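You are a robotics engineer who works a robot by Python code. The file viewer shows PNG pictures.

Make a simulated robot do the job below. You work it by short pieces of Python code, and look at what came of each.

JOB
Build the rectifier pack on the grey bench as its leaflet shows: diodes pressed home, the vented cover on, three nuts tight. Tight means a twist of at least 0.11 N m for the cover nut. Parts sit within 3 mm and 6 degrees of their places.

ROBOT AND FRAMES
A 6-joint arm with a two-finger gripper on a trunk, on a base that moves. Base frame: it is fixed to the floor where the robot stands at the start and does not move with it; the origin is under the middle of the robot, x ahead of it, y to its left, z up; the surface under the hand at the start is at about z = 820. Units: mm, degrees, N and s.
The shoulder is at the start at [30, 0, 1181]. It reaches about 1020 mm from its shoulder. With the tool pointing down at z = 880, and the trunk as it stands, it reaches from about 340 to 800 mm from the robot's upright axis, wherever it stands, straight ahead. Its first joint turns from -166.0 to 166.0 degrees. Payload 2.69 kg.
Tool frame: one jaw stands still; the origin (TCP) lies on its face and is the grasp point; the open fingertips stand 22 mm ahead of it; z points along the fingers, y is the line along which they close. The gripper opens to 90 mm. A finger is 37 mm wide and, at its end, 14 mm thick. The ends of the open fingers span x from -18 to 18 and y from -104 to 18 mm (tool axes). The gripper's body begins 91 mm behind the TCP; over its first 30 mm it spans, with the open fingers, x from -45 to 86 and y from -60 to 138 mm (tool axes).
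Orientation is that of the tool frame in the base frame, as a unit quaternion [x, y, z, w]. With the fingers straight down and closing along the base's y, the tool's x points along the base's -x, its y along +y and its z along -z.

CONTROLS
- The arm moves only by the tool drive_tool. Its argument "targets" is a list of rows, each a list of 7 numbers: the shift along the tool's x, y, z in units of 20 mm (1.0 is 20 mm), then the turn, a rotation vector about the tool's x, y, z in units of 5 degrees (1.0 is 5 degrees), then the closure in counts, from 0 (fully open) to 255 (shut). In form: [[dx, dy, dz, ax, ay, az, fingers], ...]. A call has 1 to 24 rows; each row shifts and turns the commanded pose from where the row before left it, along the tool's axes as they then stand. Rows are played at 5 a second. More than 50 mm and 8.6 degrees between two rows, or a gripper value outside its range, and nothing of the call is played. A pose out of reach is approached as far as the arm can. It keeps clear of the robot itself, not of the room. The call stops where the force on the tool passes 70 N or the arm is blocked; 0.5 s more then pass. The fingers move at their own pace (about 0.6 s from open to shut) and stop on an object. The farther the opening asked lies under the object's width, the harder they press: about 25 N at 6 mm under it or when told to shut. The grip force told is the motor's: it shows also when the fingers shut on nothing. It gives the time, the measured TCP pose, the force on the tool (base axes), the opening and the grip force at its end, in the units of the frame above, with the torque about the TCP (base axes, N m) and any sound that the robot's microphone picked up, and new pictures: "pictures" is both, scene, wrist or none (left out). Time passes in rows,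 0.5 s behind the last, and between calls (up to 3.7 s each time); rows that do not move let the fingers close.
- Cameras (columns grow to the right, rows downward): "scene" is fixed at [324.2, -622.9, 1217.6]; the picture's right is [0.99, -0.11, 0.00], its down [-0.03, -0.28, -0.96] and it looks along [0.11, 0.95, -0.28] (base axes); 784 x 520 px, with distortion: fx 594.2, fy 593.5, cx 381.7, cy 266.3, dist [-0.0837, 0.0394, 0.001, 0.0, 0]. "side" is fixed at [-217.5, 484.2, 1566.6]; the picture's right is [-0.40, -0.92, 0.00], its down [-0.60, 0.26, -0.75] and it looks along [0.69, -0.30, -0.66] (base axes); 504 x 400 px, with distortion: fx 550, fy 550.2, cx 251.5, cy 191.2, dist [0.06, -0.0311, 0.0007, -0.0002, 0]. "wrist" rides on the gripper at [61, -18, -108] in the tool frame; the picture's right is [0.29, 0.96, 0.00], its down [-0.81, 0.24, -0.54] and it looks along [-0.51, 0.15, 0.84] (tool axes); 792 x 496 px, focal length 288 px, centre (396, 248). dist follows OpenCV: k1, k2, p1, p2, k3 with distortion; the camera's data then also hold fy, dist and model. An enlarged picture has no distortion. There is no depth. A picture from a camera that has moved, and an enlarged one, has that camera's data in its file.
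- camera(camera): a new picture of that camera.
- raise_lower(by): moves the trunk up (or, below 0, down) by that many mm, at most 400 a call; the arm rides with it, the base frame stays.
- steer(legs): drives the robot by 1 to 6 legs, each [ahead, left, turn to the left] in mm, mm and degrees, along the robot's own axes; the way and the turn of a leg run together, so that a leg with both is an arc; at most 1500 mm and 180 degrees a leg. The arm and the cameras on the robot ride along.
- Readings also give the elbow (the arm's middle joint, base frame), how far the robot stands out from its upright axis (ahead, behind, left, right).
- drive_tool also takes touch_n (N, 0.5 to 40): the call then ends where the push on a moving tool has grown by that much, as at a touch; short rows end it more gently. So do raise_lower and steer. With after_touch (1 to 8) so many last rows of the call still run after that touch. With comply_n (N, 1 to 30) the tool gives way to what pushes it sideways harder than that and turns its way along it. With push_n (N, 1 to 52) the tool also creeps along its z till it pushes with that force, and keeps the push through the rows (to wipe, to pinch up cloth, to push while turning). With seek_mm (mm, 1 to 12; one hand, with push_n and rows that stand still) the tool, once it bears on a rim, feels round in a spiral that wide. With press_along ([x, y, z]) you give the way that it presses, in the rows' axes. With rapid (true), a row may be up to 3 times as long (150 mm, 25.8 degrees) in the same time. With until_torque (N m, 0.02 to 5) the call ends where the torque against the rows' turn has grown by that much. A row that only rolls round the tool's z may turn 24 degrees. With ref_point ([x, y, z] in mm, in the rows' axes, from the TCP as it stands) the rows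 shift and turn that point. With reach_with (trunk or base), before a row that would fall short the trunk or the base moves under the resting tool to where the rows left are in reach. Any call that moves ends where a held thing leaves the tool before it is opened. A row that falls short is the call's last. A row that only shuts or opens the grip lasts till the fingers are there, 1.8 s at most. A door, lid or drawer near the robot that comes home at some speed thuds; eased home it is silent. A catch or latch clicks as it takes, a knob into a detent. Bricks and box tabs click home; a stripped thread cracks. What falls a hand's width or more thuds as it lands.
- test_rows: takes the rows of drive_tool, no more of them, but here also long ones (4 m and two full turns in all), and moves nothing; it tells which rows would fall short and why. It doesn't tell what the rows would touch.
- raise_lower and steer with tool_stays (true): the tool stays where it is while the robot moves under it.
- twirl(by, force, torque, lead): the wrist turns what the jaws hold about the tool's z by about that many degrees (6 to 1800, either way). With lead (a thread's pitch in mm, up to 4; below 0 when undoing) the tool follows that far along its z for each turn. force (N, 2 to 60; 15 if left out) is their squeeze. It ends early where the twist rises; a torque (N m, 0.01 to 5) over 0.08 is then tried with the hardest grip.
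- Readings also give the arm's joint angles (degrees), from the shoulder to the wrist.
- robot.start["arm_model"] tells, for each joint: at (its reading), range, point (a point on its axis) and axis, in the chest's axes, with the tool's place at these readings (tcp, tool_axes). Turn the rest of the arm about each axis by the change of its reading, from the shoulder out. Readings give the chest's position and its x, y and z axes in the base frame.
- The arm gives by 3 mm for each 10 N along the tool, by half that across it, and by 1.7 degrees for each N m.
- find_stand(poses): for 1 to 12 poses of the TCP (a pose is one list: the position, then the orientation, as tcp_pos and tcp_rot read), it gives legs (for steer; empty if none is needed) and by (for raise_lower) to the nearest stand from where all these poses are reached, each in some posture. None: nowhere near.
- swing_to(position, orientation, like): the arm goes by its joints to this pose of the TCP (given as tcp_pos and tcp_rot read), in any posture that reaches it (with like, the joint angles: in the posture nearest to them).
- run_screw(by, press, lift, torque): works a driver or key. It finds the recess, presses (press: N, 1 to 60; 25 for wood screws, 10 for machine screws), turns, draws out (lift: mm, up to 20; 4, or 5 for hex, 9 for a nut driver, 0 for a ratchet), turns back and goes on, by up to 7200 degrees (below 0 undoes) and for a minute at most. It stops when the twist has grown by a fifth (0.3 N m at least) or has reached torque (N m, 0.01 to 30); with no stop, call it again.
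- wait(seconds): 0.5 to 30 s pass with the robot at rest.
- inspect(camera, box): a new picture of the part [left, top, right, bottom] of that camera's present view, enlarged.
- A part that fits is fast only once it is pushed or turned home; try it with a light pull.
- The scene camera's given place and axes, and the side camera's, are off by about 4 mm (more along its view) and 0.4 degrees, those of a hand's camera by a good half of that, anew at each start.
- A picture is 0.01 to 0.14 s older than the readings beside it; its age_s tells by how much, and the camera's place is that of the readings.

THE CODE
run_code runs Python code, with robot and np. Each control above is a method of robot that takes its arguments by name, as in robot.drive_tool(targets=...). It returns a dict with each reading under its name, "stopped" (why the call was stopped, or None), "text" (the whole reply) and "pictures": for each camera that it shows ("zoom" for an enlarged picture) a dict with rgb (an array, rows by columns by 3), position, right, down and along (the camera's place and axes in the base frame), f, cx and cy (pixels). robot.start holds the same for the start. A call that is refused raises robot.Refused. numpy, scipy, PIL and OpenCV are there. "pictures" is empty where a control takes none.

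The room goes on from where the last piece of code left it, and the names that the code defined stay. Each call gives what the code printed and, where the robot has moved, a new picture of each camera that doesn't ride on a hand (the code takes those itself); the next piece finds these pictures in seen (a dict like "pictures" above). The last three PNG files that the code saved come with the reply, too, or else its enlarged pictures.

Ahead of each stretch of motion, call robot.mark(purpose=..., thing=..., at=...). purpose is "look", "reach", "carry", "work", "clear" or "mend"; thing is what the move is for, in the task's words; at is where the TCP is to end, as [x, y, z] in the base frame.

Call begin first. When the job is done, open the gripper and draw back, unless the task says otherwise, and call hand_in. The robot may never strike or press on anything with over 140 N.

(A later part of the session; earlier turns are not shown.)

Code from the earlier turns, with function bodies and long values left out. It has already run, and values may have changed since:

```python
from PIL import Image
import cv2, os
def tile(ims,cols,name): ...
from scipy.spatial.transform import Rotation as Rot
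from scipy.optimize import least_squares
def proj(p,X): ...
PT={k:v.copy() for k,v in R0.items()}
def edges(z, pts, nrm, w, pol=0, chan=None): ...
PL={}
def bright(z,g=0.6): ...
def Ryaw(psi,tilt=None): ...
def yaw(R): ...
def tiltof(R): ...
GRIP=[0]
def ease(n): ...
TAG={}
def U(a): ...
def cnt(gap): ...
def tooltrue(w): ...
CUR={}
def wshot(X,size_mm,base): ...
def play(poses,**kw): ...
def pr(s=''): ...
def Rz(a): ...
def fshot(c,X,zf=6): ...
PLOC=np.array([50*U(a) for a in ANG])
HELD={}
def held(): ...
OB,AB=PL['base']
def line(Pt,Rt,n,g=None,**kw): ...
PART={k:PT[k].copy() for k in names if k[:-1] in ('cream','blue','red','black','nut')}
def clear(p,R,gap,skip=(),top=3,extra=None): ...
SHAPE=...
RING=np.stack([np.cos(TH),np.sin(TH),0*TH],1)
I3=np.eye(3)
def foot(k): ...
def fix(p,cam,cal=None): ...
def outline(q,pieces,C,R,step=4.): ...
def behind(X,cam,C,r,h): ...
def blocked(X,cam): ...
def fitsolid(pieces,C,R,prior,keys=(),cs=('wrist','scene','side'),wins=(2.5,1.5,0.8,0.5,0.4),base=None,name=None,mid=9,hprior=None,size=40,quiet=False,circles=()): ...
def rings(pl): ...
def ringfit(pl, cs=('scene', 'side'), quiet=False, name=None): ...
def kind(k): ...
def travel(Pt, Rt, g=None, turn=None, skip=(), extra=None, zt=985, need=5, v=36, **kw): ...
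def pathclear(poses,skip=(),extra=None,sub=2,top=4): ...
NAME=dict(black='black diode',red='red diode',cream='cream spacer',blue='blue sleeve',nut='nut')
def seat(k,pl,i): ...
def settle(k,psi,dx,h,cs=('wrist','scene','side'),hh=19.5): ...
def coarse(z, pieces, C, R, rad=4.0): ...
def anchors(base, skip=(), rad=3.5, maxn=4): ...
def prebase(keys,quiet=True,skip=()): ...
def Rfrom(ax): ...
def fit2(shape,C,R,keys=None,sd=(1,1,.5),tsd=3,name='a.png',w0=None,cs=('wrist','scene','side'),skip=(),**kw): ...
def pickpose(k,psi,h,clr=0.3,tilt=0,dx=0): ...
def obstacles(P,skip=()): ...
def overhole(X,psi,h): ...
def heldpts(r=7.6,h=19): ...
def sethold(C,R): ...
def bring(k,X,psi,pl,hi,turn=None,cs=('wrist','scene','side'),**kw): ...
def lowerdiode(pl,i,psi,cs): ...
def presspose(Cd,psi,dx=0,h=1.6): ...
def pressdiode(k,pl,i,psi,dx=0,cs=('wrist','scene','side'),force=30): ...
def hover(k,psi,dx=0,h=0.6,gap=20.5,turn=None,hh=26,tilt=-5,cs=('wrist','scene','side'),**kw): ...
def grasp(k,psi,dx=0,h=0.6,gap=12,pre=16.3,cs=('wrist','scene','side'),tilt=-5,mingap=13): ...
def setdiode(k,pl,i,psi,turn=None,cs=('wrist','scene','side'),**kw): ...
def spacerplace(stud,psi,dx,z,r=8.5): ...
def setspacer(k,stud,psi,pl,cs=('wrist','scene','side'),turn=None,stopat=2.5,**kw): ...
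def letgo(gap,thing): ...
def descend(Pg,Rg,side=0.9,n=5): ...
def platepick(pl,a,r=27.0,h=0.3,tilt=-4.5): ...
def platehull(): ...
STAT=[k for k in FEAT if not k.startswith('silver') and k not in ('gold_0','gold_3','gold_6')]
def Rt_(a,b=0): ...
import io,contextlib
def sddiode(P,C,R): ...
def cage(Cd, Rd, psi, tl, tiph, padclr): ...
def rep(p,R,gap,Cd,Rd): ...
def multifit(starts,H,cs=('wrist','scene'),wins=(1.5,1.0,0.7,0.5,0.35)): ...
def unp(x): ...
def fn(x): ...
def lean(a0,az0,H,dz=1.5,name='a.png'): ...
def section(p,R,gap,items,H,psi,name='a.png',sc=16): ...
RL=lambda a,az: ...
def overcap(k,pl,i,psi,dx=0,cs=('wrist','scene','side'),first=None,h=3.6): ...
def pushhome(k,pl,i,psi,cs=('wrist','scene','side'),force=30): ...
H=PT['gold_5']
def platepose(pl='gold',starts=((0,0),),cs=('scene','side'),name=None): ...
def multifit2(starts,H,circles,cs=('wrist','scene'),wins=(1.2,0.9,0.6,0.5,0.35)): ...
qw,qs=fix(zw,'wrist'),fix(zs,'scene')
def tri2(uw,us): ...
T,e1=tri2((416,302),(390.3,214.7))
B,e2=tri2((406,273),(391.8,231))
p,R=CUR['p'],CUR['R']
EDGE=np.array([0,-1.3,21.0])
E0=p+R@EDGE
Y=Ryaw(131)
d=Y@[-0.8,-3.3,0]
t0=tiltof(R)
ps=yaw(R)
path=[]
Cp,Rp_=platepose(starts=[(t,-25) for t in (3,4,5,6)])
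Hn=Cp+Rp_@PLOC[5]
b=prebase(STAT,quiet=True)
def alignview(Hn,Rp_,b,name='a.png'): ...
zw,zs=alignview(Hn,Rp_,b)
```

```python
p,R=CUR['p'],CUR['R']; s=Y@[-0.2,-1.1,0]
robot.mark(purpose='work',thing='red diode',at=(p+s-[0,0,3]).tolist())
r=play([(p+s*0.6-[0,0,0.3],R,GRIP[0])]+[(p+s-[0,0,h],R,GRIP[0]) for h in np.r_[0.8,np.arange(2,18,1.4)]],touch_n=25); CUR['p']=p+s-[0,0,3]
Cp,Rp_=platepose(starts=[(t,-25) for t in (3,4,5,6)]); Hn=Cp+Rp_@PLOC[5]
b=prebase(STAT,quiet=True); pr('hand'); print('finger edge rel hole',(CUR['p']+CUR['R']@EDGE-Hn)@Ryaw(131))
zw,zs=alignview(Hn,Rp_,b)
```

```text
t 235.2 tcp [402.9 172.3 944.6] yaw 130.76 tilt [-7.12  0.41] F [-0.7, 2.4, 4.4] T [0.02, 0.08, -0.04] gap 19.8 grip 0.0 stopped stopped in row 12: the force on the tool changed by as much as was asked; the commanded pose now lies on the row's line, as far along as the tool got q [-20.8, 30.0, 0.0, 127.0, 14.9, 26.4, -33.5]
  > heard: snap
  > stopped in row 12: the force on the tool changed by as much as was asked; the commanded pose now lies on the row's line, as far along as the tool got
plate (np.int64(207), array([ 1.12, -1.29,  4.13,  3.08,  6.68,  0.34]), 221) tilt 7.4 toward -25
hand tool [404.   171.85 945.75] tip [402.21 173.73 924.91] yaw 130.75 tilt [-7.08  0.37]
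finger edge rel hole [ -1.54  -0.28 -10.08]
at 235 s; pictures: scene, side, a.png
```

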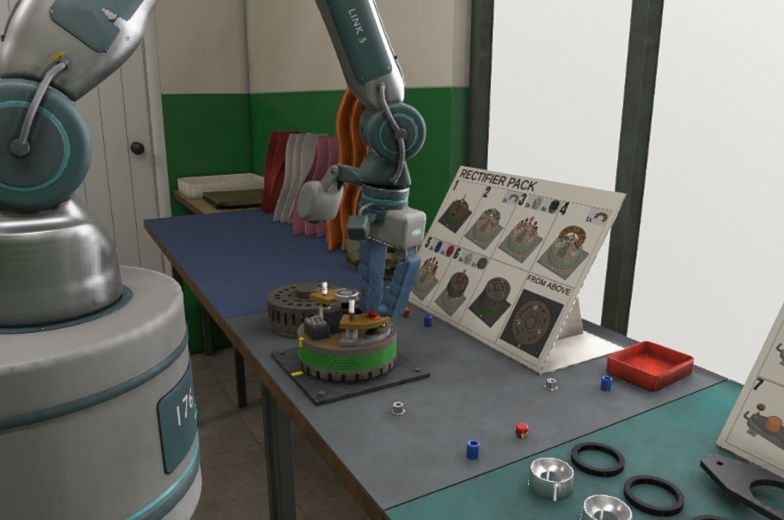

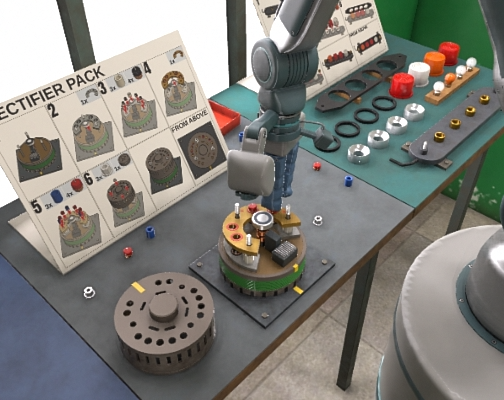

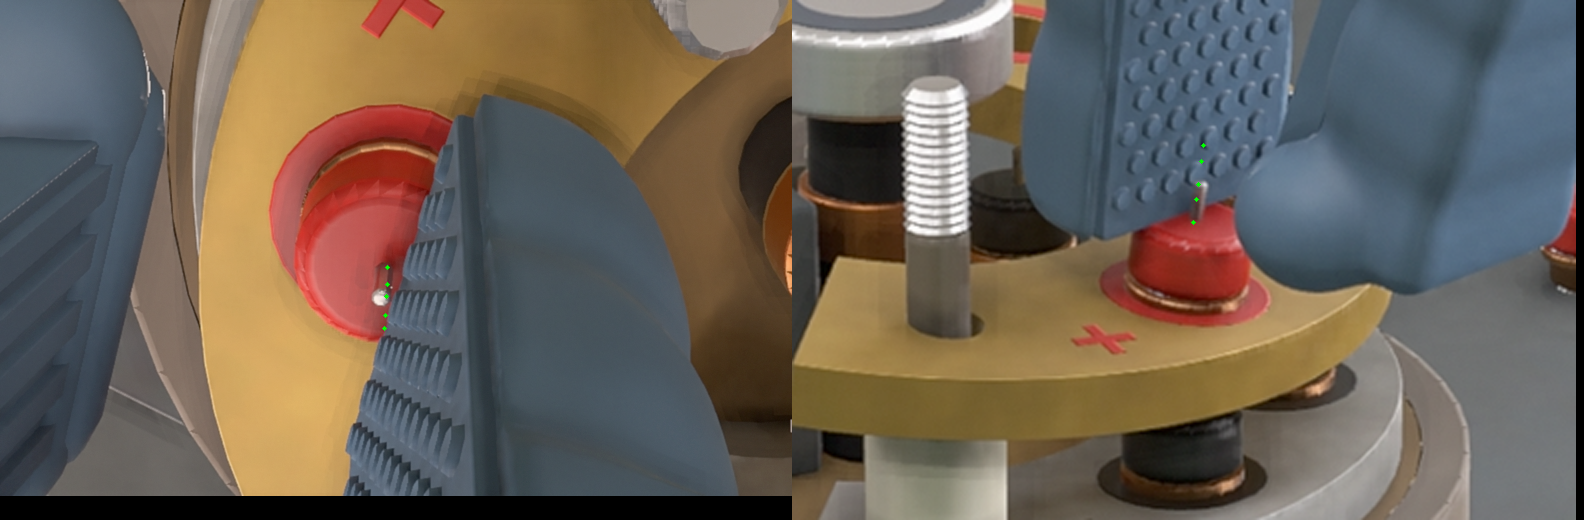

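```python
def withfirst(first,fn):
    # plan fn() from the end of the rows `first`, and return both parts as one list
    keep=(CUR['p'],CUR['R'],GRIP[0])
    if first: CUR.update(p=first[-1][0],R=first[-1][1]); GRIP[0]=first[-1][2]
    try: poses=fn()
    finally: CUR.update(p=keep[0],R=keep[1]); GRIP[0]=keep[2]
    return list(first)+poses
def hover2(k,psi,dx=0,h=0.6,gap=20.5,turn=None,hh=26,tilt=-5,cs=('wrist','scene','side'),first=(),**kw):
    Pg,Rg=pickpose(k,psi,h,dx=dx,tilt=tilt); print('at pick',clear(Pg,Rg,gap,(k,))); Pg=Pg+0.8*U(psi)
    poses=withfirst(first,lambda: travel(Pg+[0,0,hh],Rg,g=cnt(gap) if abs(cnt(gap)-GRIP[0])>9 else None,turn=turn,v=29,**kw))
    robot.mark(purpose='reach',thing=NAME[k[:-1]],at=Pg.tolist()); r=play(poses); assert not r['stopped']
    C,R=fit2(kind(k),foot(k),I3,sd=(.3,.3,.05),tsd=0.05,name='a.png',cs=cs); print('  moved',C-foot(k),'off aim',CUR['p']-Pg-[0,0,hh]); PART[k][:2]=C[:2]
    if np.hypot(*(Pg-CUR['p'])[:2])>1.8:
        r=line(Pg+[0,0,20.5],Rg,3); C,R=fit2(kind(k),foot(k),I3,sd=(.2,.2,.05),tsd=0.05,name='a.png',cs=cs); print('  off aim',CUR['p']-Pg-[0,0,20.5])
def easeoff(az,d=2.3):
    p,R=CUR['p'],CUR['R']; u=U(az); return [(p+u*d*a+[0,0,h],R,GRIP[0]) for a,h in ((0.3,1.2),(0.75,2.8),(1.1,5))]
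PART['red2']=np.r_[PT['gold_5'][:2],916.53+14.1]
for psi in (200,220,245): print(psi,clear(*pickpose('red1',psi,0.6,dx=2,tilt=-5),20.5,('red1',)))
for dx in (0,2): print(dx,clear(*presspose(PT['gold_2']-[0,0,6],245.5,dx),20.5,('gold',)))
hover2('red1',225,dx=2,first=easeoff(150))
platepose(); ringfit('gold',name='b.png')
```

```text
200 [(40.9, 'fix', 'blue1'), (83.4, 'jaw', 'blue1'), (92.3, 'jaw', 'nut2')]
220 [(39.2, 'fix', 'blue1'), (81.7, 'jaw', 'blue1'), (89.8, 'jaw', 'nut2')]
245 [(35.2, 'fix', 'blue1'), (73.1, 'jaw', 'blue1'), (90.8, 'jaw', 'nut2')]
0 [(4.7, 'fix', 'studA'), (9.7, 'fix', 'bearing'), (17.5, 'fix', 'shaft')]
2 [(6.7, 'fix', 'studA'), (9.7, 'fix', 'bearing'), (17.5, 'fix', 'shaft')]
at pick [(37.5, 'fix', 'blue1'), (80.1, 'jaw', 'blue1'), (90.7, 'jaw', 'nut2')]
18 rows (0.5, 0) [(2.7, 0, 'fix', 'red2'), (8.7, 2, 'fix', 'studB'), (9.9, 0, 'fix', 'red3'), (10.7, 0, 'fix', 'bearing')]
t 240.4 tcp [559.8 -18.8 869.1] yaw 224.91 tilt [-4.7   0.34] F [0.9, -0.1, -0.5] T [-0.03, 0.01, -0.01] gap 19.8 grip 0.1 stopped None q [0.6, 48.3, 0.0, 103.8, -7.0, 30.8, -129.4]
wrist n103 82%, scene n55 89%, side n66 73% | 
  part [567.67 -14.35 820.92] axis(deg) [ 0.01 -0.  ] sd [0.03 0.03 0.03 0.05 0.05] in tool [ -0.39 -16.57  47.62] [0.45 4.73]
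  hand tool [558.8  -23.27 869.75] tip [557.69 -24.61 848.82] yaw 225.05 tilt [-4.74  0.43]
  moved [ 0.06 -0.02  0.08] off aim [-0.93 -3.89  1.53]
t 241.5 tcp [561.  -15.8 862. ] yaw 224.93 tilt [-4.98 -0.04] F [-0.1, -0.1, -0.9] T [-0.01, 0.0, 0.03] gap 19.8 grip 0.1 stopped None q [0.2, 49.5, 0.0, 102.9, -6.7, 31.3, -129.3]
wrist n128 89%, scene n40 85%, side n52 63% | 
  part [567.65 -14.4  820.94] axis(deg) [ 0.01 -0.  ] sd [0.04 0.04 0.03 0.05 0.05] in tool [  1.78 -12.75  40.17] [-0.06  4.96]
  hand tool [559.91 -19.71 862.07] tip [558.61 -20.99 841.15] yaw 225.11 tilt [-4.98 -0.07]
  off aim [ 0.18 -0.34 -0.65]
plate (np.int64(323), array([ 0.86, -1.74,  0.04, -0.  , -0.03, -0.03]), 358) tilt 0.0 toward 178
gold moved [ 0.89 -1.74 -0.02] now off the base [  0.4   -0.79 -30.63] -0.05 [120, 233] inliers 0.80 sd [0.02 0.02 0.02]
at 241 s; pictures: scene, side, a.png, b.png
```

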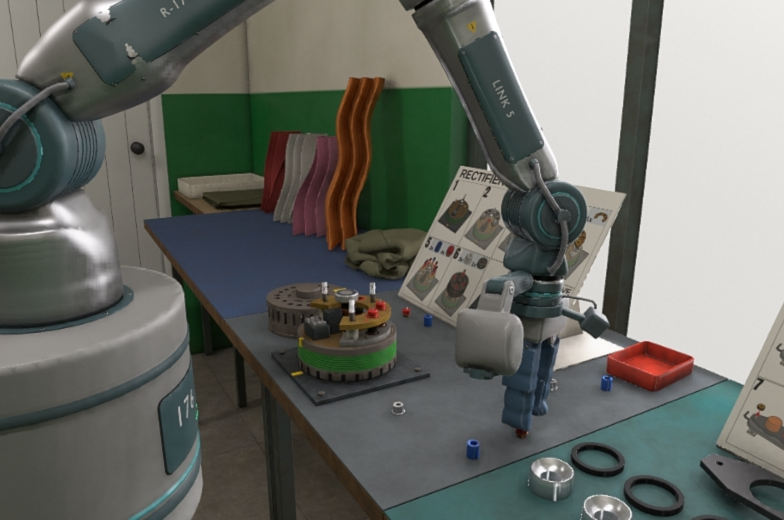

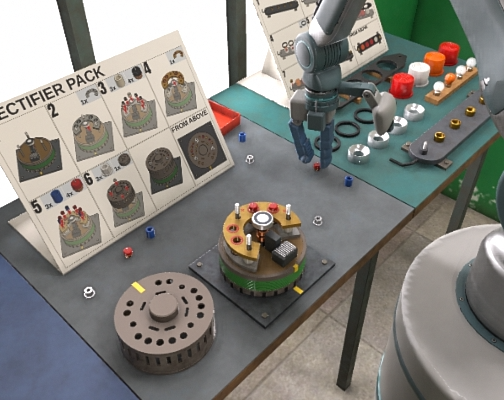

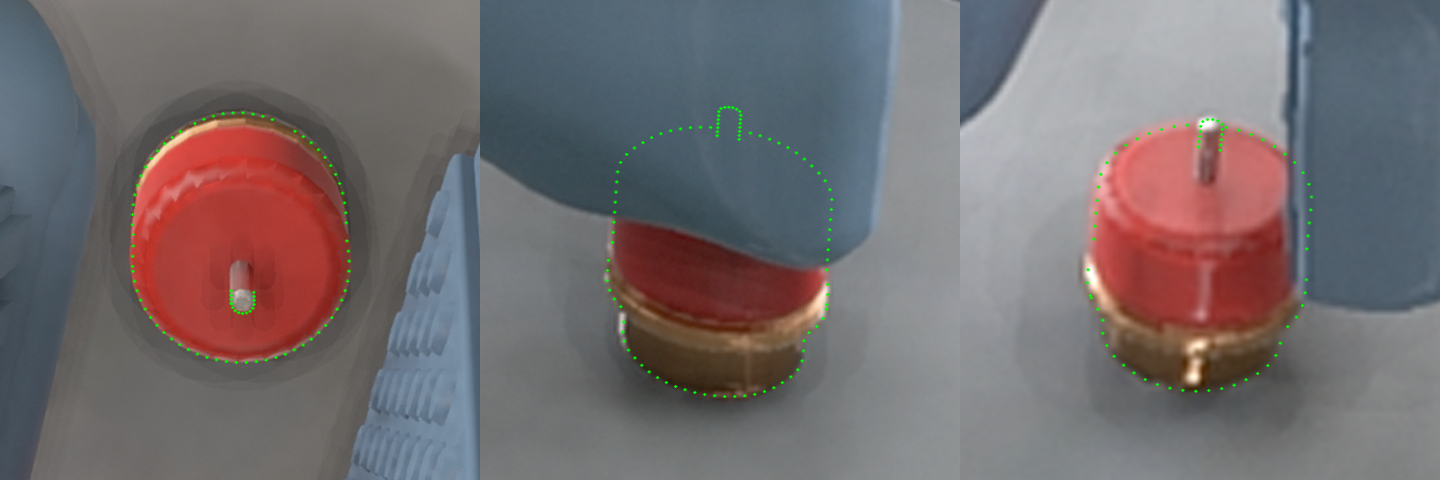

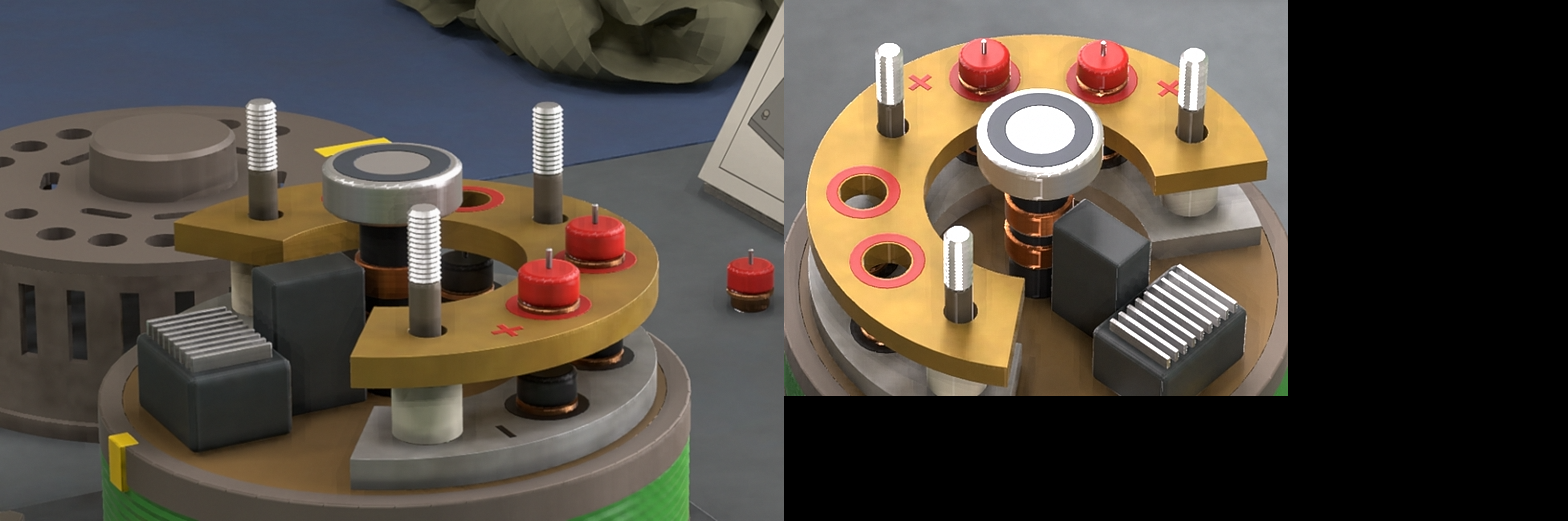

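```python
for k,i in (('red3',4),('red2',5)): PART[k][:2]=PT[f'gold_{i}'][:2]
C,R=grasp('red1',225,dx=2)
```

```text
t 243.0 tcp [561.2 -16.9 842. ] yaw 225.04 tilt [-5.13 -0.11] F [1.1, 0.2, 0.4] T [0.01, 0.03, -0.01] gap 19.8 grip 0.0 stopped None q [0.2, 51.8, 0.0, 102.2, -7.1, 29.6, -128.8]
wrist n136 86%, side n40 60% | 
  part [567.97 -14.48 820.85] axis(deg) [ 0.08 -0.  ] sd [0.09 0.07 0.05 0.09 0.1 ] in tool [  2.8  -10.88  19.49] [0.01 5.  ]
  hand tool [559.56 -18.97 841.23] tip [558.24 -20.27 820.31] yaw 225.09 tilt [-5.07 -0.05]
  to go (tool) [ 0.79 -0.79 -0.99]
t 244.4 tcp [560.6 -15.  842.1] yaw 225.03 tilt [-5.09 -0.  ] F [0.6, -1.3, 1.9] T [-0.01, -0.02, 0.02] gap 14.1 grip 11.1 stopped None q [0.0, 51.8, 0.0, 102.2, -7.3, 29.5, -128.5]
  > mean force: [-0.05, -0.37, 0.9]
wrist n93 87%, side n31 55% | 
  part [568.01 -14.33 820.85] axis(deg) [ 0.58 -2.11] sd [0.14 0.11 0.1  0.31 0.34] in tool [ 1.12 -9.88 22.77] [1.91 6.18]
  hand tool [561.7  -19.07 844.41] tip [560.38 -20.39 823.49] yaw 225.09 tilt [-5.12  0.01]
at 244 s; pictures: scene, side, a.png, b.png
```

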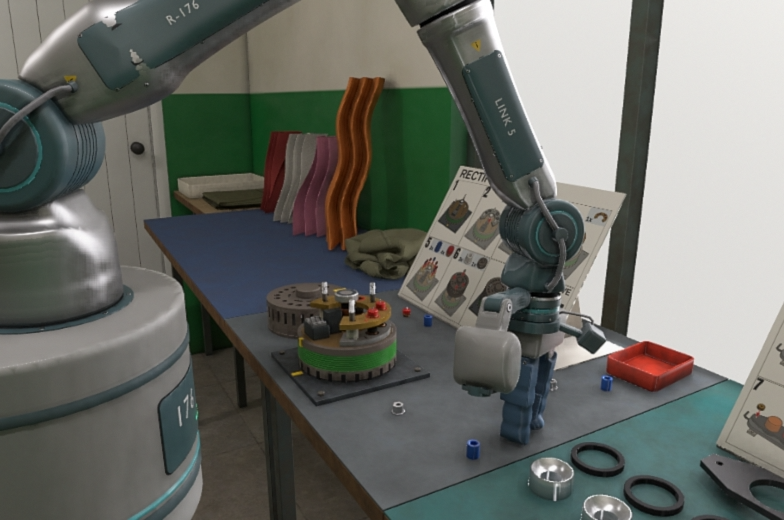

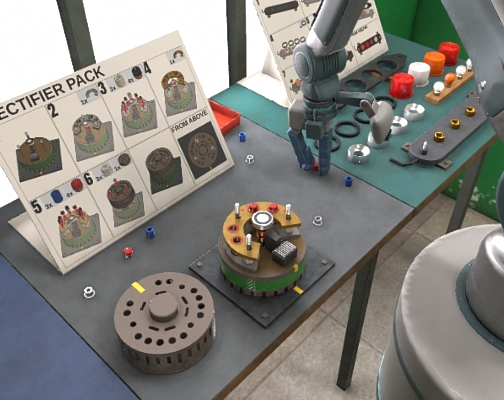

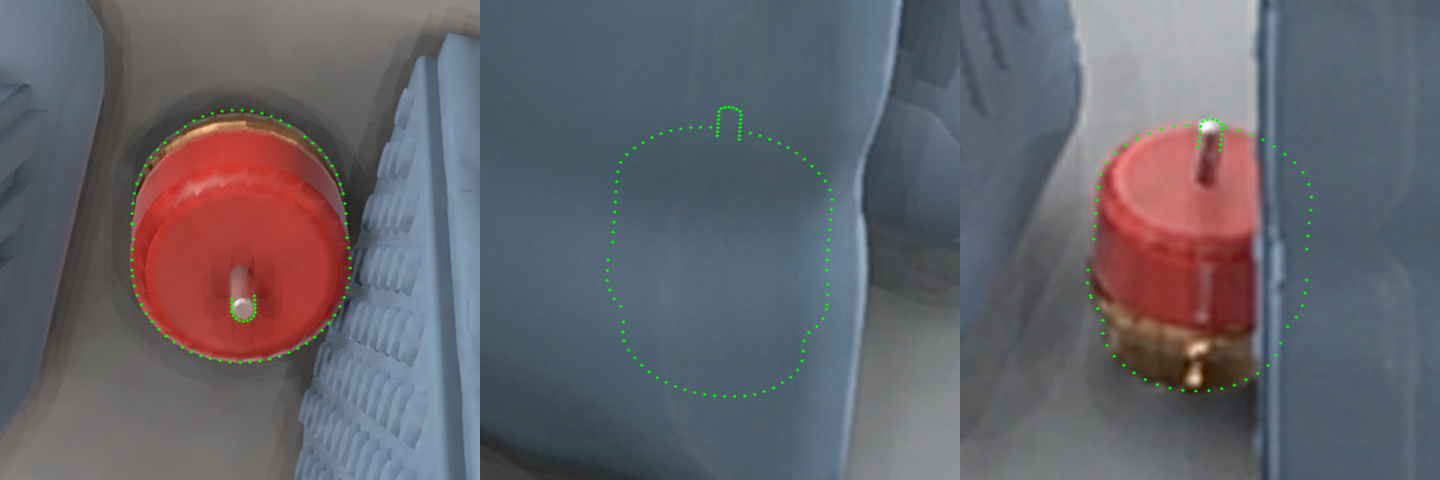

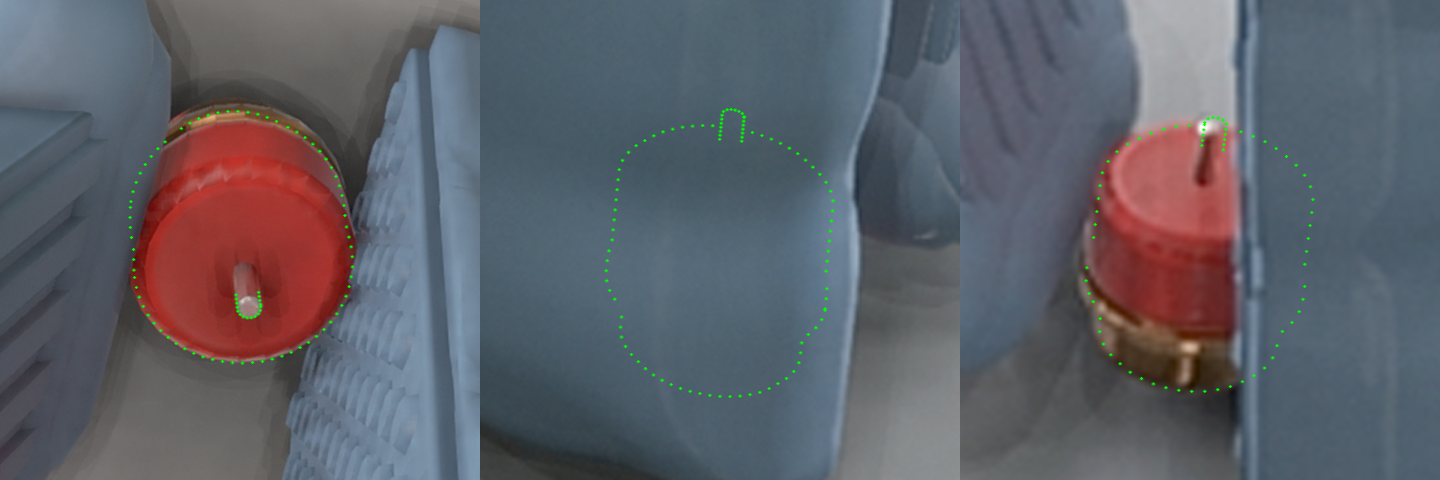

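```python
b=prebase(STAT,quiet=True); b['st']=b['st0']; b['cz']=[]; print(len(b['st'])); pr('hand')
for a in (2,4):
    TAG[b['tag']][:3]=0; p_,R_=tooltrue(b); want=np.array([560.0,-18.3,841.4])
    # shift the reading so that the hand is where the picture before the grasp put it
    J=np.zeros((3,3))
    for j in range(3):
        TAG[b['tag']][j]=1; J[:,j]=tooltrue(b)[0]-p_; TAG[b['tag']][j]=0
    TAG[b['tag']][:3]=np.linalg.solve(J,want-p_); print(TAG[b['tag']])
    C,R=fitsolid(SHAPE['diode'],np.array([568.3,-14.0,820.9]),RL(a,225),[.7,.7,.2,2,2],STAT,base=b,wins=(0.6,0.45,0.3),cs=('wrist','side'),hprior=np.array([5,5,5,.1,.1,.1]),name='a.png' if a==2 else 'b.png')
```

```text
0
hand tool [561.19 -15.72 842.67] tip [559.87 -17.03 821.75] yaw 225.07 tilt [-5.08 -0.03]
[ 2.72 -0.98  1.15  0.    0.    0.  ]
wrist n96 91%, side n25 52% | 
  part [568.2  -14.15 820.9 ] axis(deg) [-0.43 -2.  ] sd [0.22 0.15 0.19 0.31 0.34] in tool [  2.98 -10.29  19.72] [1.08 6.78]
  hand tool [560.09 -18.07 841.46] tip [558.76 -19.38 820.54] yaw 225.07 tilt [-5.08 -0.03]
[ 2.72 -0.98  1.15  0.    0.   -0.  ]
wrist n98 87%, side n27 56% | 
  part [568.17 -14.22 820.9 ] axis(deg) [-0.4  -2.11] sd [0.22 0.15 0.19 0.3  0.34] in tool [  2.99 -10.32  19.68] [1.19 6.84]
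  hand tool [560.03 -18.15 841.41] tip [558.71 -19.46 820.5 ] yaw 225.07 tilt [-5.08 -0.03]
at 244 s; pictures: a.png, b.png
```

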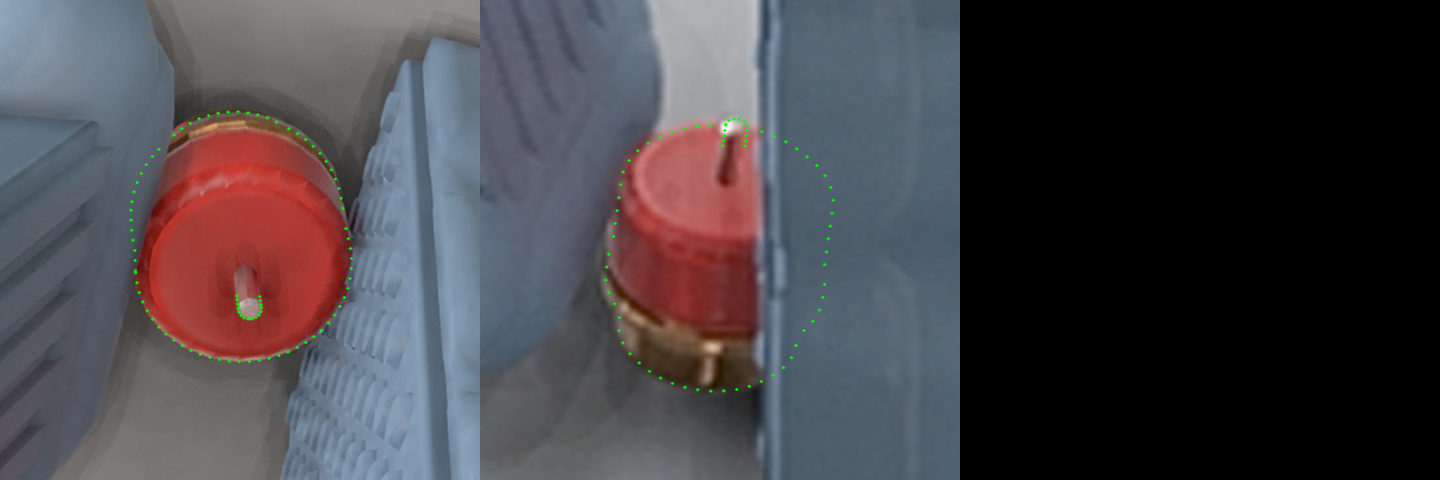

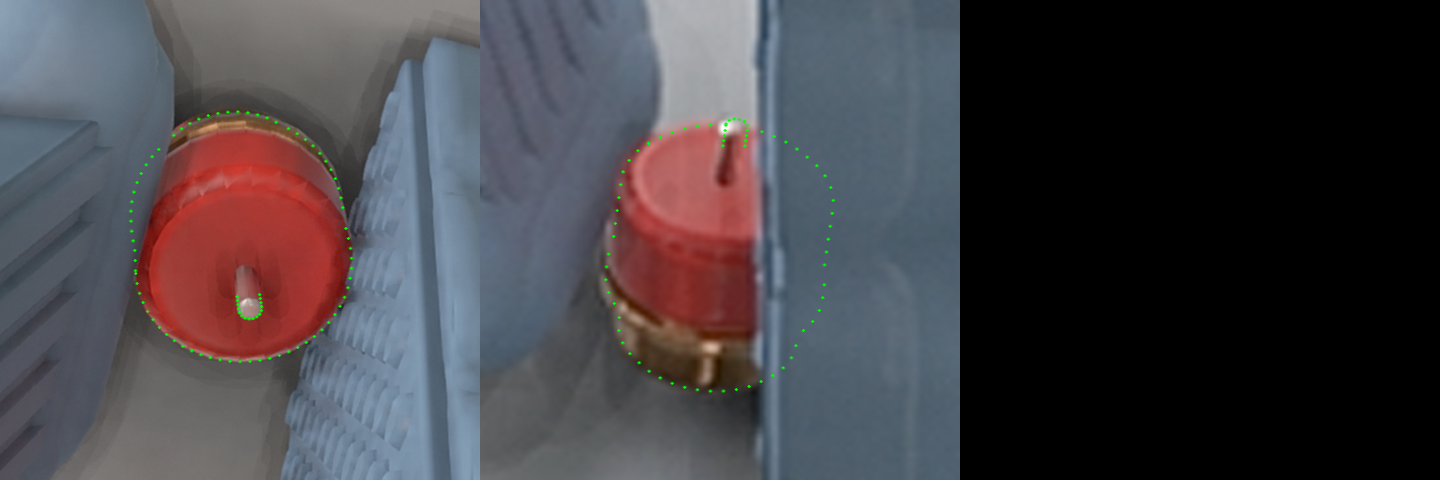

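```python
sethold(C,R)
def lowerdiode(pl,i,psi,cs):
    H=PT[f'{pl}_{i}']; Pt,Rt=overhole(H,psi,3.2); p=CUR['p']; n=6 if p[2]-Pt[2]>40 else 4
    poses=[(np.r_[(p+(Pt-p)*min(1,(j+1)/2))[:2],p[2]+(Pt[2]-p[2])*s],Rt,GRIP[0]) for j,s in enumerate(ease(n))]
    r=play(poses); ringfit(pl); H=PT[f'{pl}_{i}']
    C,R=fit2('diode',held,None,name='a.png',circles=rings(pl),tsd=0.7,cs=cs); d=H-C; print('  error',-d); sethold(C,R); assert np.hypot(*d[:2])<2 and 1.5<-d[2]<5.5
    p,Rt=CUR['p'],CUR['R']
    hs=np.r_[0.4,np.arange(1.2,-d[2]+1.6,0.8)]
    r=play([(p+[d[0],d[1],-h],Rt,GRIP[0]) for h in hs],touch_n=3.5)
    CUR['p']=p+d; ringfit(pl); H=PT[f'{pl}_{i}']
    C,R=fit2('diode',held,None,name='b.png',circles=rings(pl),tsd=1,cs=cs); print('  error',C-H); sethold(C,R)
    return C,R
Cd,Rd=setdiode('red1','gold',2,245.5)
```

```text
at place [(3.7, 'fix', 'bearing'), (6.2, 'fix', 'studA'), (8.5, 'fix', 'cream2')]
15 rows (0.5, 0) [(8.5, 14, 'fix', 'studA'), (13.2, 14, 'fix', 'bearing'), (14.9, 13, 'held', 'studA'), (20.3, 13, 'jaw', 'studA')]
t 248.5 tcp [385.2 249.7 973.3] yaw 245.12 tilt [-6.76  0.2 ] F [0.6, 1.3, -0.6] T [0.0, 0.02, 0.01] gap 14.1 grip 11.0 stopped None q [-37.1, 29.2, 0.0, 120.7, -5.7, 36.0, -113.3]
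wrist n102 85%, side n49 76%, ring n20 100%, ring n35 100%, ring n51 100%, ring n50 100%, ring n37 100% | gold_4:0.4 gold_5:0.3 bearing:0.1 cov3:1.0
  part [389.08 252.86 952.89] axis(deg) [1.17 0.28] sd [0.06 0.06 0.05 0.24 0.28] in tool [  3.12 -10.15  19.74] [1.05 6.11]
  hand tool [382.97 247.17 973.69] tip [381.95 244.88 952.85] yaw 245.21 tilt [-6.86  0.1 ]
  error [ 1.89  0.61 36.36]
t 249.6 tcp [381.1 250.1 969.8] yaw 245.72 tilt [-6.45 -0.02] F [-0.2, 0.1, -0.5] T [-0.01, 0.0, 0.0] gap 14.1 grip 11.4 stopped None q [-37.1, 29.5, 0.0, 121.3, -5.5, 34.7, -113.9]
wrist n100 87%, side n52 79%, ring n22 100%, ring n36 100%, ring n52 100%, ring n49 100%, ring n39 100% | gold_4:0.3 gold_5:0.2 bearing:0.2 cov3:1.0
  part [386.99 253.09 947.97] axis(deg) [ 1.31 -0.38] sd [0.06 0.06 0.05 0.23 0.25] in tool [  3.03 -10.18  19.72] [1.36 6.22]
  hand tool [380.97 247.13 968.7 ] tip [380.01 244.99 947.83] yaw 245.71 tilt [-6.42  0.  ]
  error [-0.2   0.84 31.44]
t 250.8 tcp [380.7 249.9 940.7] yaw 245.53 tilt [-6.03  1.42] F [0.6, 0.3, 0.3] T [0.0, -0.01, 0.06] gap 14.1 grip 11.0 stopped None q [-37.6, 32.7, 0.0, 122.4, -8.3, 29.7, -110.6]
gold moved [ 0.01  0.01 -0.02] now off the base [  0.4   -0.78 -30.63] -0.07 [87, 158] inliers 0.75 sd [0.02 0.02 0.02]
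wrist n104 82%, side n46 74%, ring n36 100%, ring n19 95%, ring n50 100%, ring n49 100%, ring n43 100% | gold_1:1.3 gold_4:0.4 gold_5:0.1 bearing:0.4 cov3:0.6
  part [387.23 252.27 918.86] axis(deg) [-1.32 -0.15] sd [0.05 0.05 0.04 0.22 0.24] in tool [  3.33 -10.32  19.89] [0.22 6.7 ]
  hand tool [380.38 246.39 939.64] tip [379.93 244.18 918.76] yaw 245.55 tilt [-6.03  1.37]
  error [0.03 0.01 2.33]
t 252.7 tcp [380.6 248.6 937.8] yaw 245.52 tilt [-6.    1.54] F [0.5, -0.8, 0.9] T [-0.03, -0.02, 0.02] gap 14.1 grip 11.1 stopped stopped in row 5: the force on the tool changed by as much as was asked; the commanded pose now lies on the row's line, as far along as the tool got q [-37.7, 32.9, 0.0, 122.3, -8.4, 29.4, -110.5]
  > stopped in row 5: the force on the tool changed by as much as was asked; the commanded pose now lies on the row's line, as far along as the tool got
gold moved [ 0.01  0.14 -0.06] now off the base [  0.41  -0.63 -30.63] -0.13 [88, 148] inliers 0.72 sd [0.02 0.02 0.02]
wrist n103 80%, side n51 78%, ring n42 100%, ring n18 94%, ring n49 100%, ring n49 100%, ring n44 100% | gold_1:1.4 gold_4:0.3 gold_5:0.1 bearing:0.3 cov3:0.5
  part [387.32 252.33 917.34] axis(deg) [-1.46 -0.18] sd [0.05 0.06 0.04 0.24 0.25] in tool [  3.34 -10.33  19.89] [0.11 6.76]
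  hand tool [380.45 246.44 938.11] tip [380.   244.24 917.24] yaw 245.54 tilt [-6.01  1.37]
  error [ 0.06 -0.05  0.81]
at 253 s; pictures: scene, side, a.png, b.png
```

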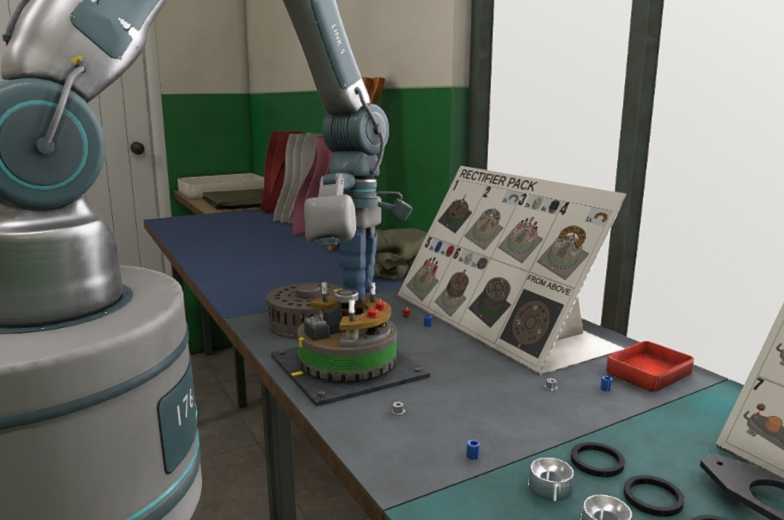

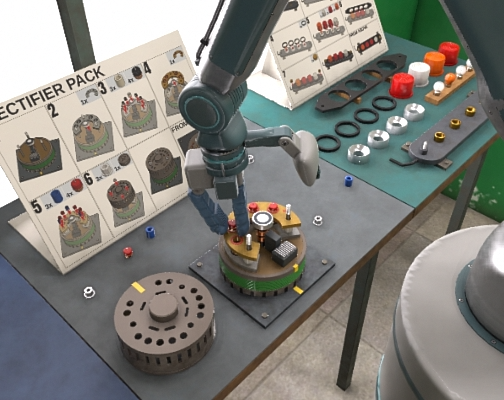

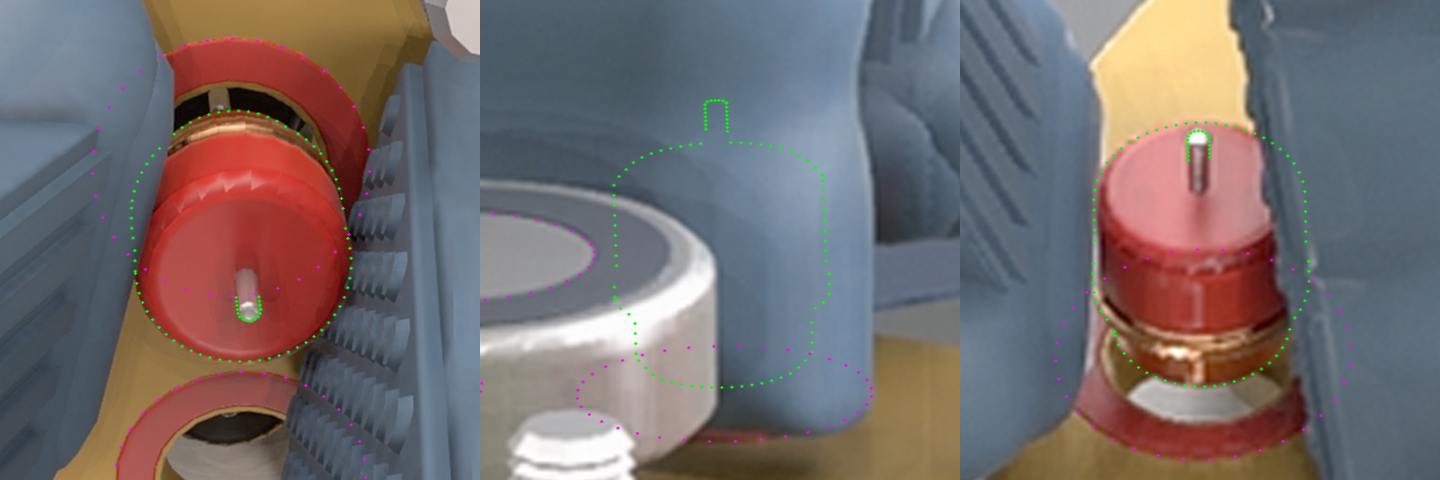

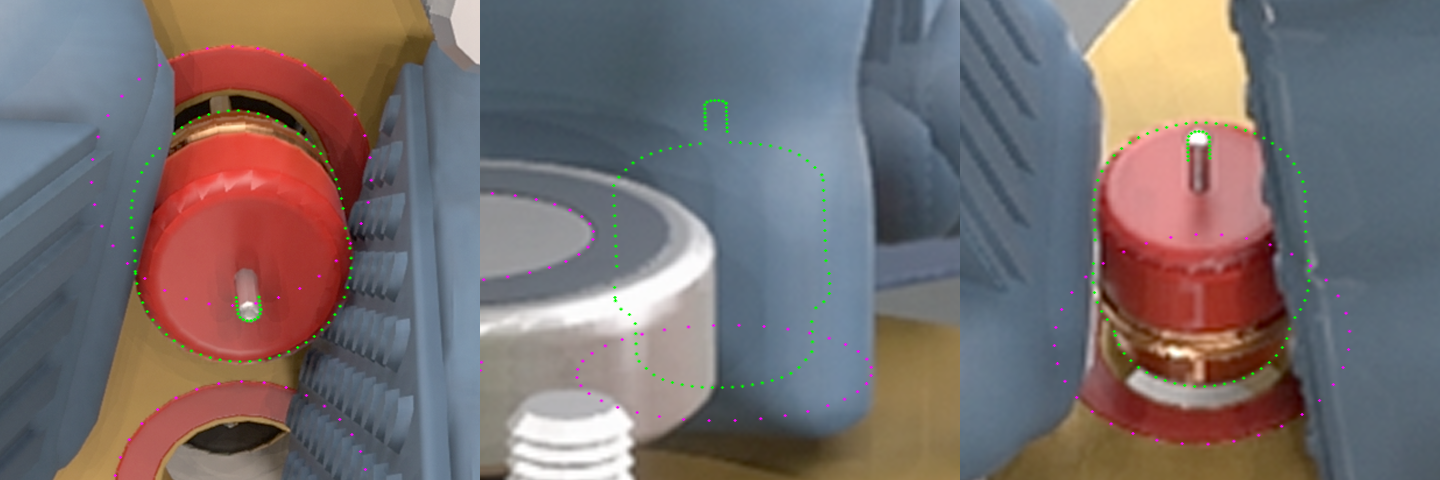

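```python
def presspose(Cd,psi,dx=0,h=1.6,tl=-5.5,off=2.6):
    R=Ryaw(psi,(tl,0,0)); T=Cd+[0,0,14.1+h]+off*U(psi)-dx*R[:,0]; return T-R@np.array([0,-1.3,21.3]),R
H=PT['gold_2']; robot.mark(purpose='work',thing='red diode',at=presspose(H-[0,0,5],245.5,2,h=0)[0].tolist())
C3,R3=overcap('red1','gold',2,245.5,dx=2.5,h=3.4)
print('edge rel diode',(CUR['p']+CUR['R']@EDGE-C3)@Ryaw(245.5))
```

```text
t 254.6 tcp [384.3 253.9 955.3] yaw 245.13 tilt [-5.62  0.07] F [-0.4, -0.4, 0.6] T [-0.02, -0.01, 0.0] gap 20.0 grip 0.2 stopped None q [-37.1, 31.2, 0.0, 121.1, -5.1, 32.5, -113.6]
wrist n99 87%, scene n22 77%, side n43 84%, ring n34 100%, ring n36 94%, ring n50 100%, ring n49 100%, ring n51 100% | gold_4:0.3 bearing:0.2 cov3:1.0
  part [387.36 252.38 917.57] axis(deg) [0.69 2.41] sd [0.04 0.05 0.04 0.22 0.26] in tool [ 2.43 -6.09 37.64] [-0.33  3.07]
  hand tool [384.1  251.22 955.62] tip [383.27 249.37 934.72] yaw 245.18 tilt [-5.55  0.06]
  stands [ 0.11 -0.01  1.04]
edge rel diode [ -2.47   3.14 -17.03]
at 255 s; pictures: scene, side, a.png
```

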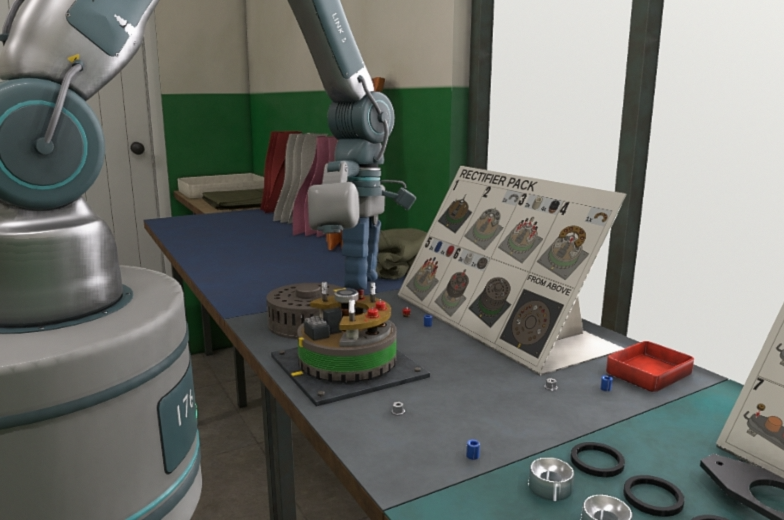

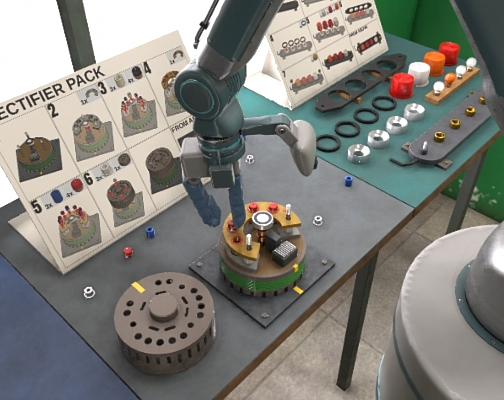

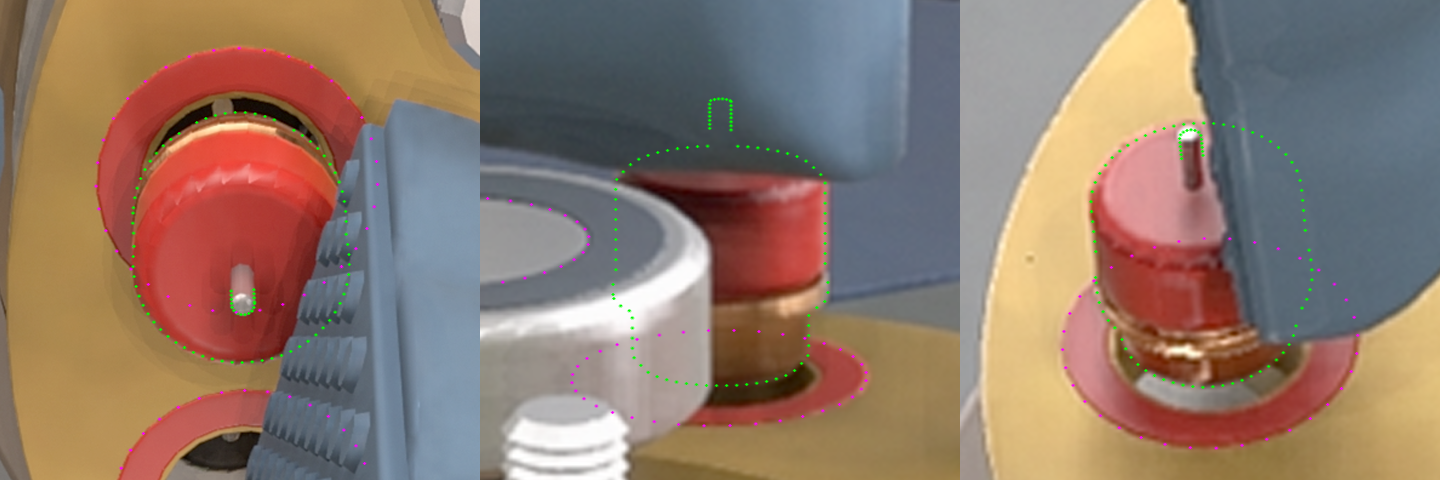

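```python
def pushhome(k,pl,i,psi,Cd,Rd,force=30,off=2.4,drift=1.0,az=None):
    H=PT[f'{pl}_{i}']; y=U(psi); g=GRIP[0]; top=Cd+14.1*Rd[:,2]
    p,R=CUR['p'],CUR['R']; E=p+R@EDGE; s=-((E-top)@y-off)*y; h0=E[2]-top[2]; d=E[2]-(H[2]+9.1)
    robot.mark(purpose='work',thing=NAME[k[:-1]],at=(p+s-[0,0,d]).tolist())
    hs=np.r_[0.8,np.arange(2.4,28,1.6)]
    r=play([(p+s-y*drift*np.clip((h-h0)/3,0,1)-[0,0,h],R,g) for h in hs],touch_n=force); CUR['p']=p+s-y*drift-[0,0,d+1]
    Cp,Rp_=platepose(starts=[(t,az) for t in (0,1.5,3,4.5,6)]); Hn=Cp+Rp_@PLOC[i]
    b=prebase(STAT,quiet=True); pr('  hand'); PART[k]=np.r_[H[:2],H[2]-5+19.1]; print('  edge rel hole',(CUR['p']+CUR['R']@EDGE-Hn)@Ryaw(psi))
    tile([wshot(Hn+[0,0,6],32,b),fshot('scene',Hn,6),fshot('side',Hn,6)],3,'s.png'); print('snap' in r['text'])
    return r
r=pushhome('red1','gold',2,245.2,C3,R3,drift=0.8,az=81.6)
```

```text
t 258.2 tcp [386.4 257.3 946.9] yaw 245.01 tilt [-5.62  0.07] F [0.0, 0.0, 6.3] T [-0.02, 0.0, 0.03] gap 20.0 grip 0.1 stopped stopped in row 15: the force on the tool changed by as much as was asked; the commanded pose now lies on the row's line, as far along as the tool got q [-37.3, 32.6, 0.0, 120.5, -5.3, 31.8, -113.2]
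  > heard: snap
  > stopped in row 15: the force on the tool changed by as much as was asked; the commanded pose now lies on the row's line, as far along as the tool got
plate (np.int64(272), array([ 0.04,  1.46,  0.95, -1.46,  0.3 ,  0.05]), 312) tilt 1.5 toward 78
  hand tool [385.95 254.15 946.99] tip [385.08 252.2  926.1 ] yaw 245.15 tilt [-5.82  0.07]
  edge rel hole [-1.27  1.11 -9.76]
True
at 258 s; pictures: scene, side
```

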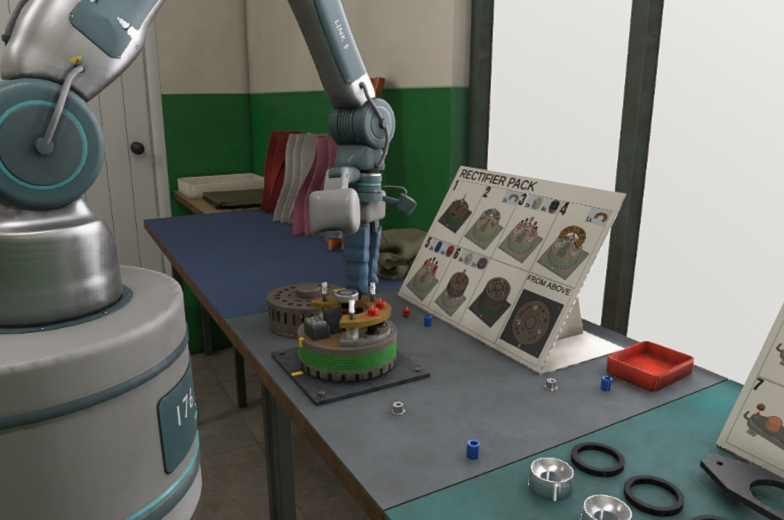

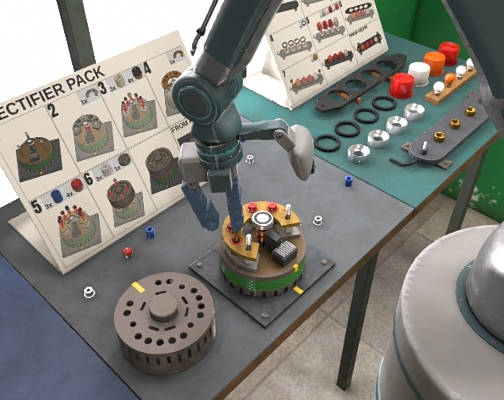

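```python
im=Image.open('s.png'); im.resize((im.width*2//3,im.height*2//3)).save('a.png')
for psi in (260,270,280,285,290,295):
    print(psi,[(dx,clear(*pickpose('red4',psi,0.6,dx=dx,tilt=-5),20.5,('red4',),2)) for dx in (0,1.5)])
for dx in (0,1.5,3): print(dx,clear(*presspose(PT['gold_1']-[0,0,6],277.5,dx),20.5,('gold',)))
HELD0=dict(HELD)
for dx in (0,1.5,3):
    HELD['c']=np.array([dx,-10.3,20.5]); print(dx,clear(*overhole(PT['gold_1'],277.5,0),14,('gold',)))
HELD.update(HELD0)
```

```text
260 [(0, [(1.7, 'body', 'leaflet'), (3.7, 'jaw', 'leaflet')]), (1.5, [(2.8, 'body', 'leaflet'), (4.9, 'jaw', 'leaflet')])]
270 [(0, [(1.2, 'body', 'leaflet'), (7.7, 'jaw', 'leaflet')]), (1.5, [(2.4, 'body', 'leaflet'), (9.0, 'jaw', 'leaflet')])]
280 [(0, [(3.2, 'body', 'leaflet'), (10.4, 'jaw', 'leaflet')]), (1.5, [(4.4, 'body', 'leaflet'), (11.7, 'jaw', 'leaflet')])]
285 [(0, [(5.1, 'body', 'leaflet'), (11.9, 'jaw', 'leaflet')]), (1.5, [(6.4, 'body', 'leaflet'), (13.3, 'jaw', 'leaflet')])]
290 [(0, [(7.6, 'body', 'leaflet'), (13.7, 'jaw', 'leaflet')]), (1.5, [(8.9, 'body', 'leaflet'), (15.1, 'jaw', 'leaflet')])]
295 [(0, [(10.7, 'body', 'leaflet'), (15.6, 'jaw', 'leaflet')]), (1.5, [(12.0, 'body', 'leaflet'), (17.0, 'jaw', 'leaflet')])]
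0 [(1.4, 'fix', 'red1'), (4.2, 'fix', 'studC'), (8.8, 'fix', 'bearing')]
1.5 [(2.3, 'fix', 'red1'), (2.7, 'fix', 'studC'), (8.8, 'fix', 'bearing')]
3 [(1.2, 'fix', 'studC'), (3.7, 'fix', 'red1'), (8.8, 'fix', 'bearing')]
0 [(0.4, 'fix', 'red1'), (3.6, 'fix', 'bearing'), (4.2, 'fix', 'studC')]
1.5 [(1.9, 'fix', 'red1'), (2.7, 'fix', 'studC'), (3.6, 'fix', 'bearing')]
3 [(1.2, 'fix', 'studC'), (3.4, 'fix', 'red1'), (3.6, 'fix', 'bearing')]
at 258 s; pictures: a.png
```

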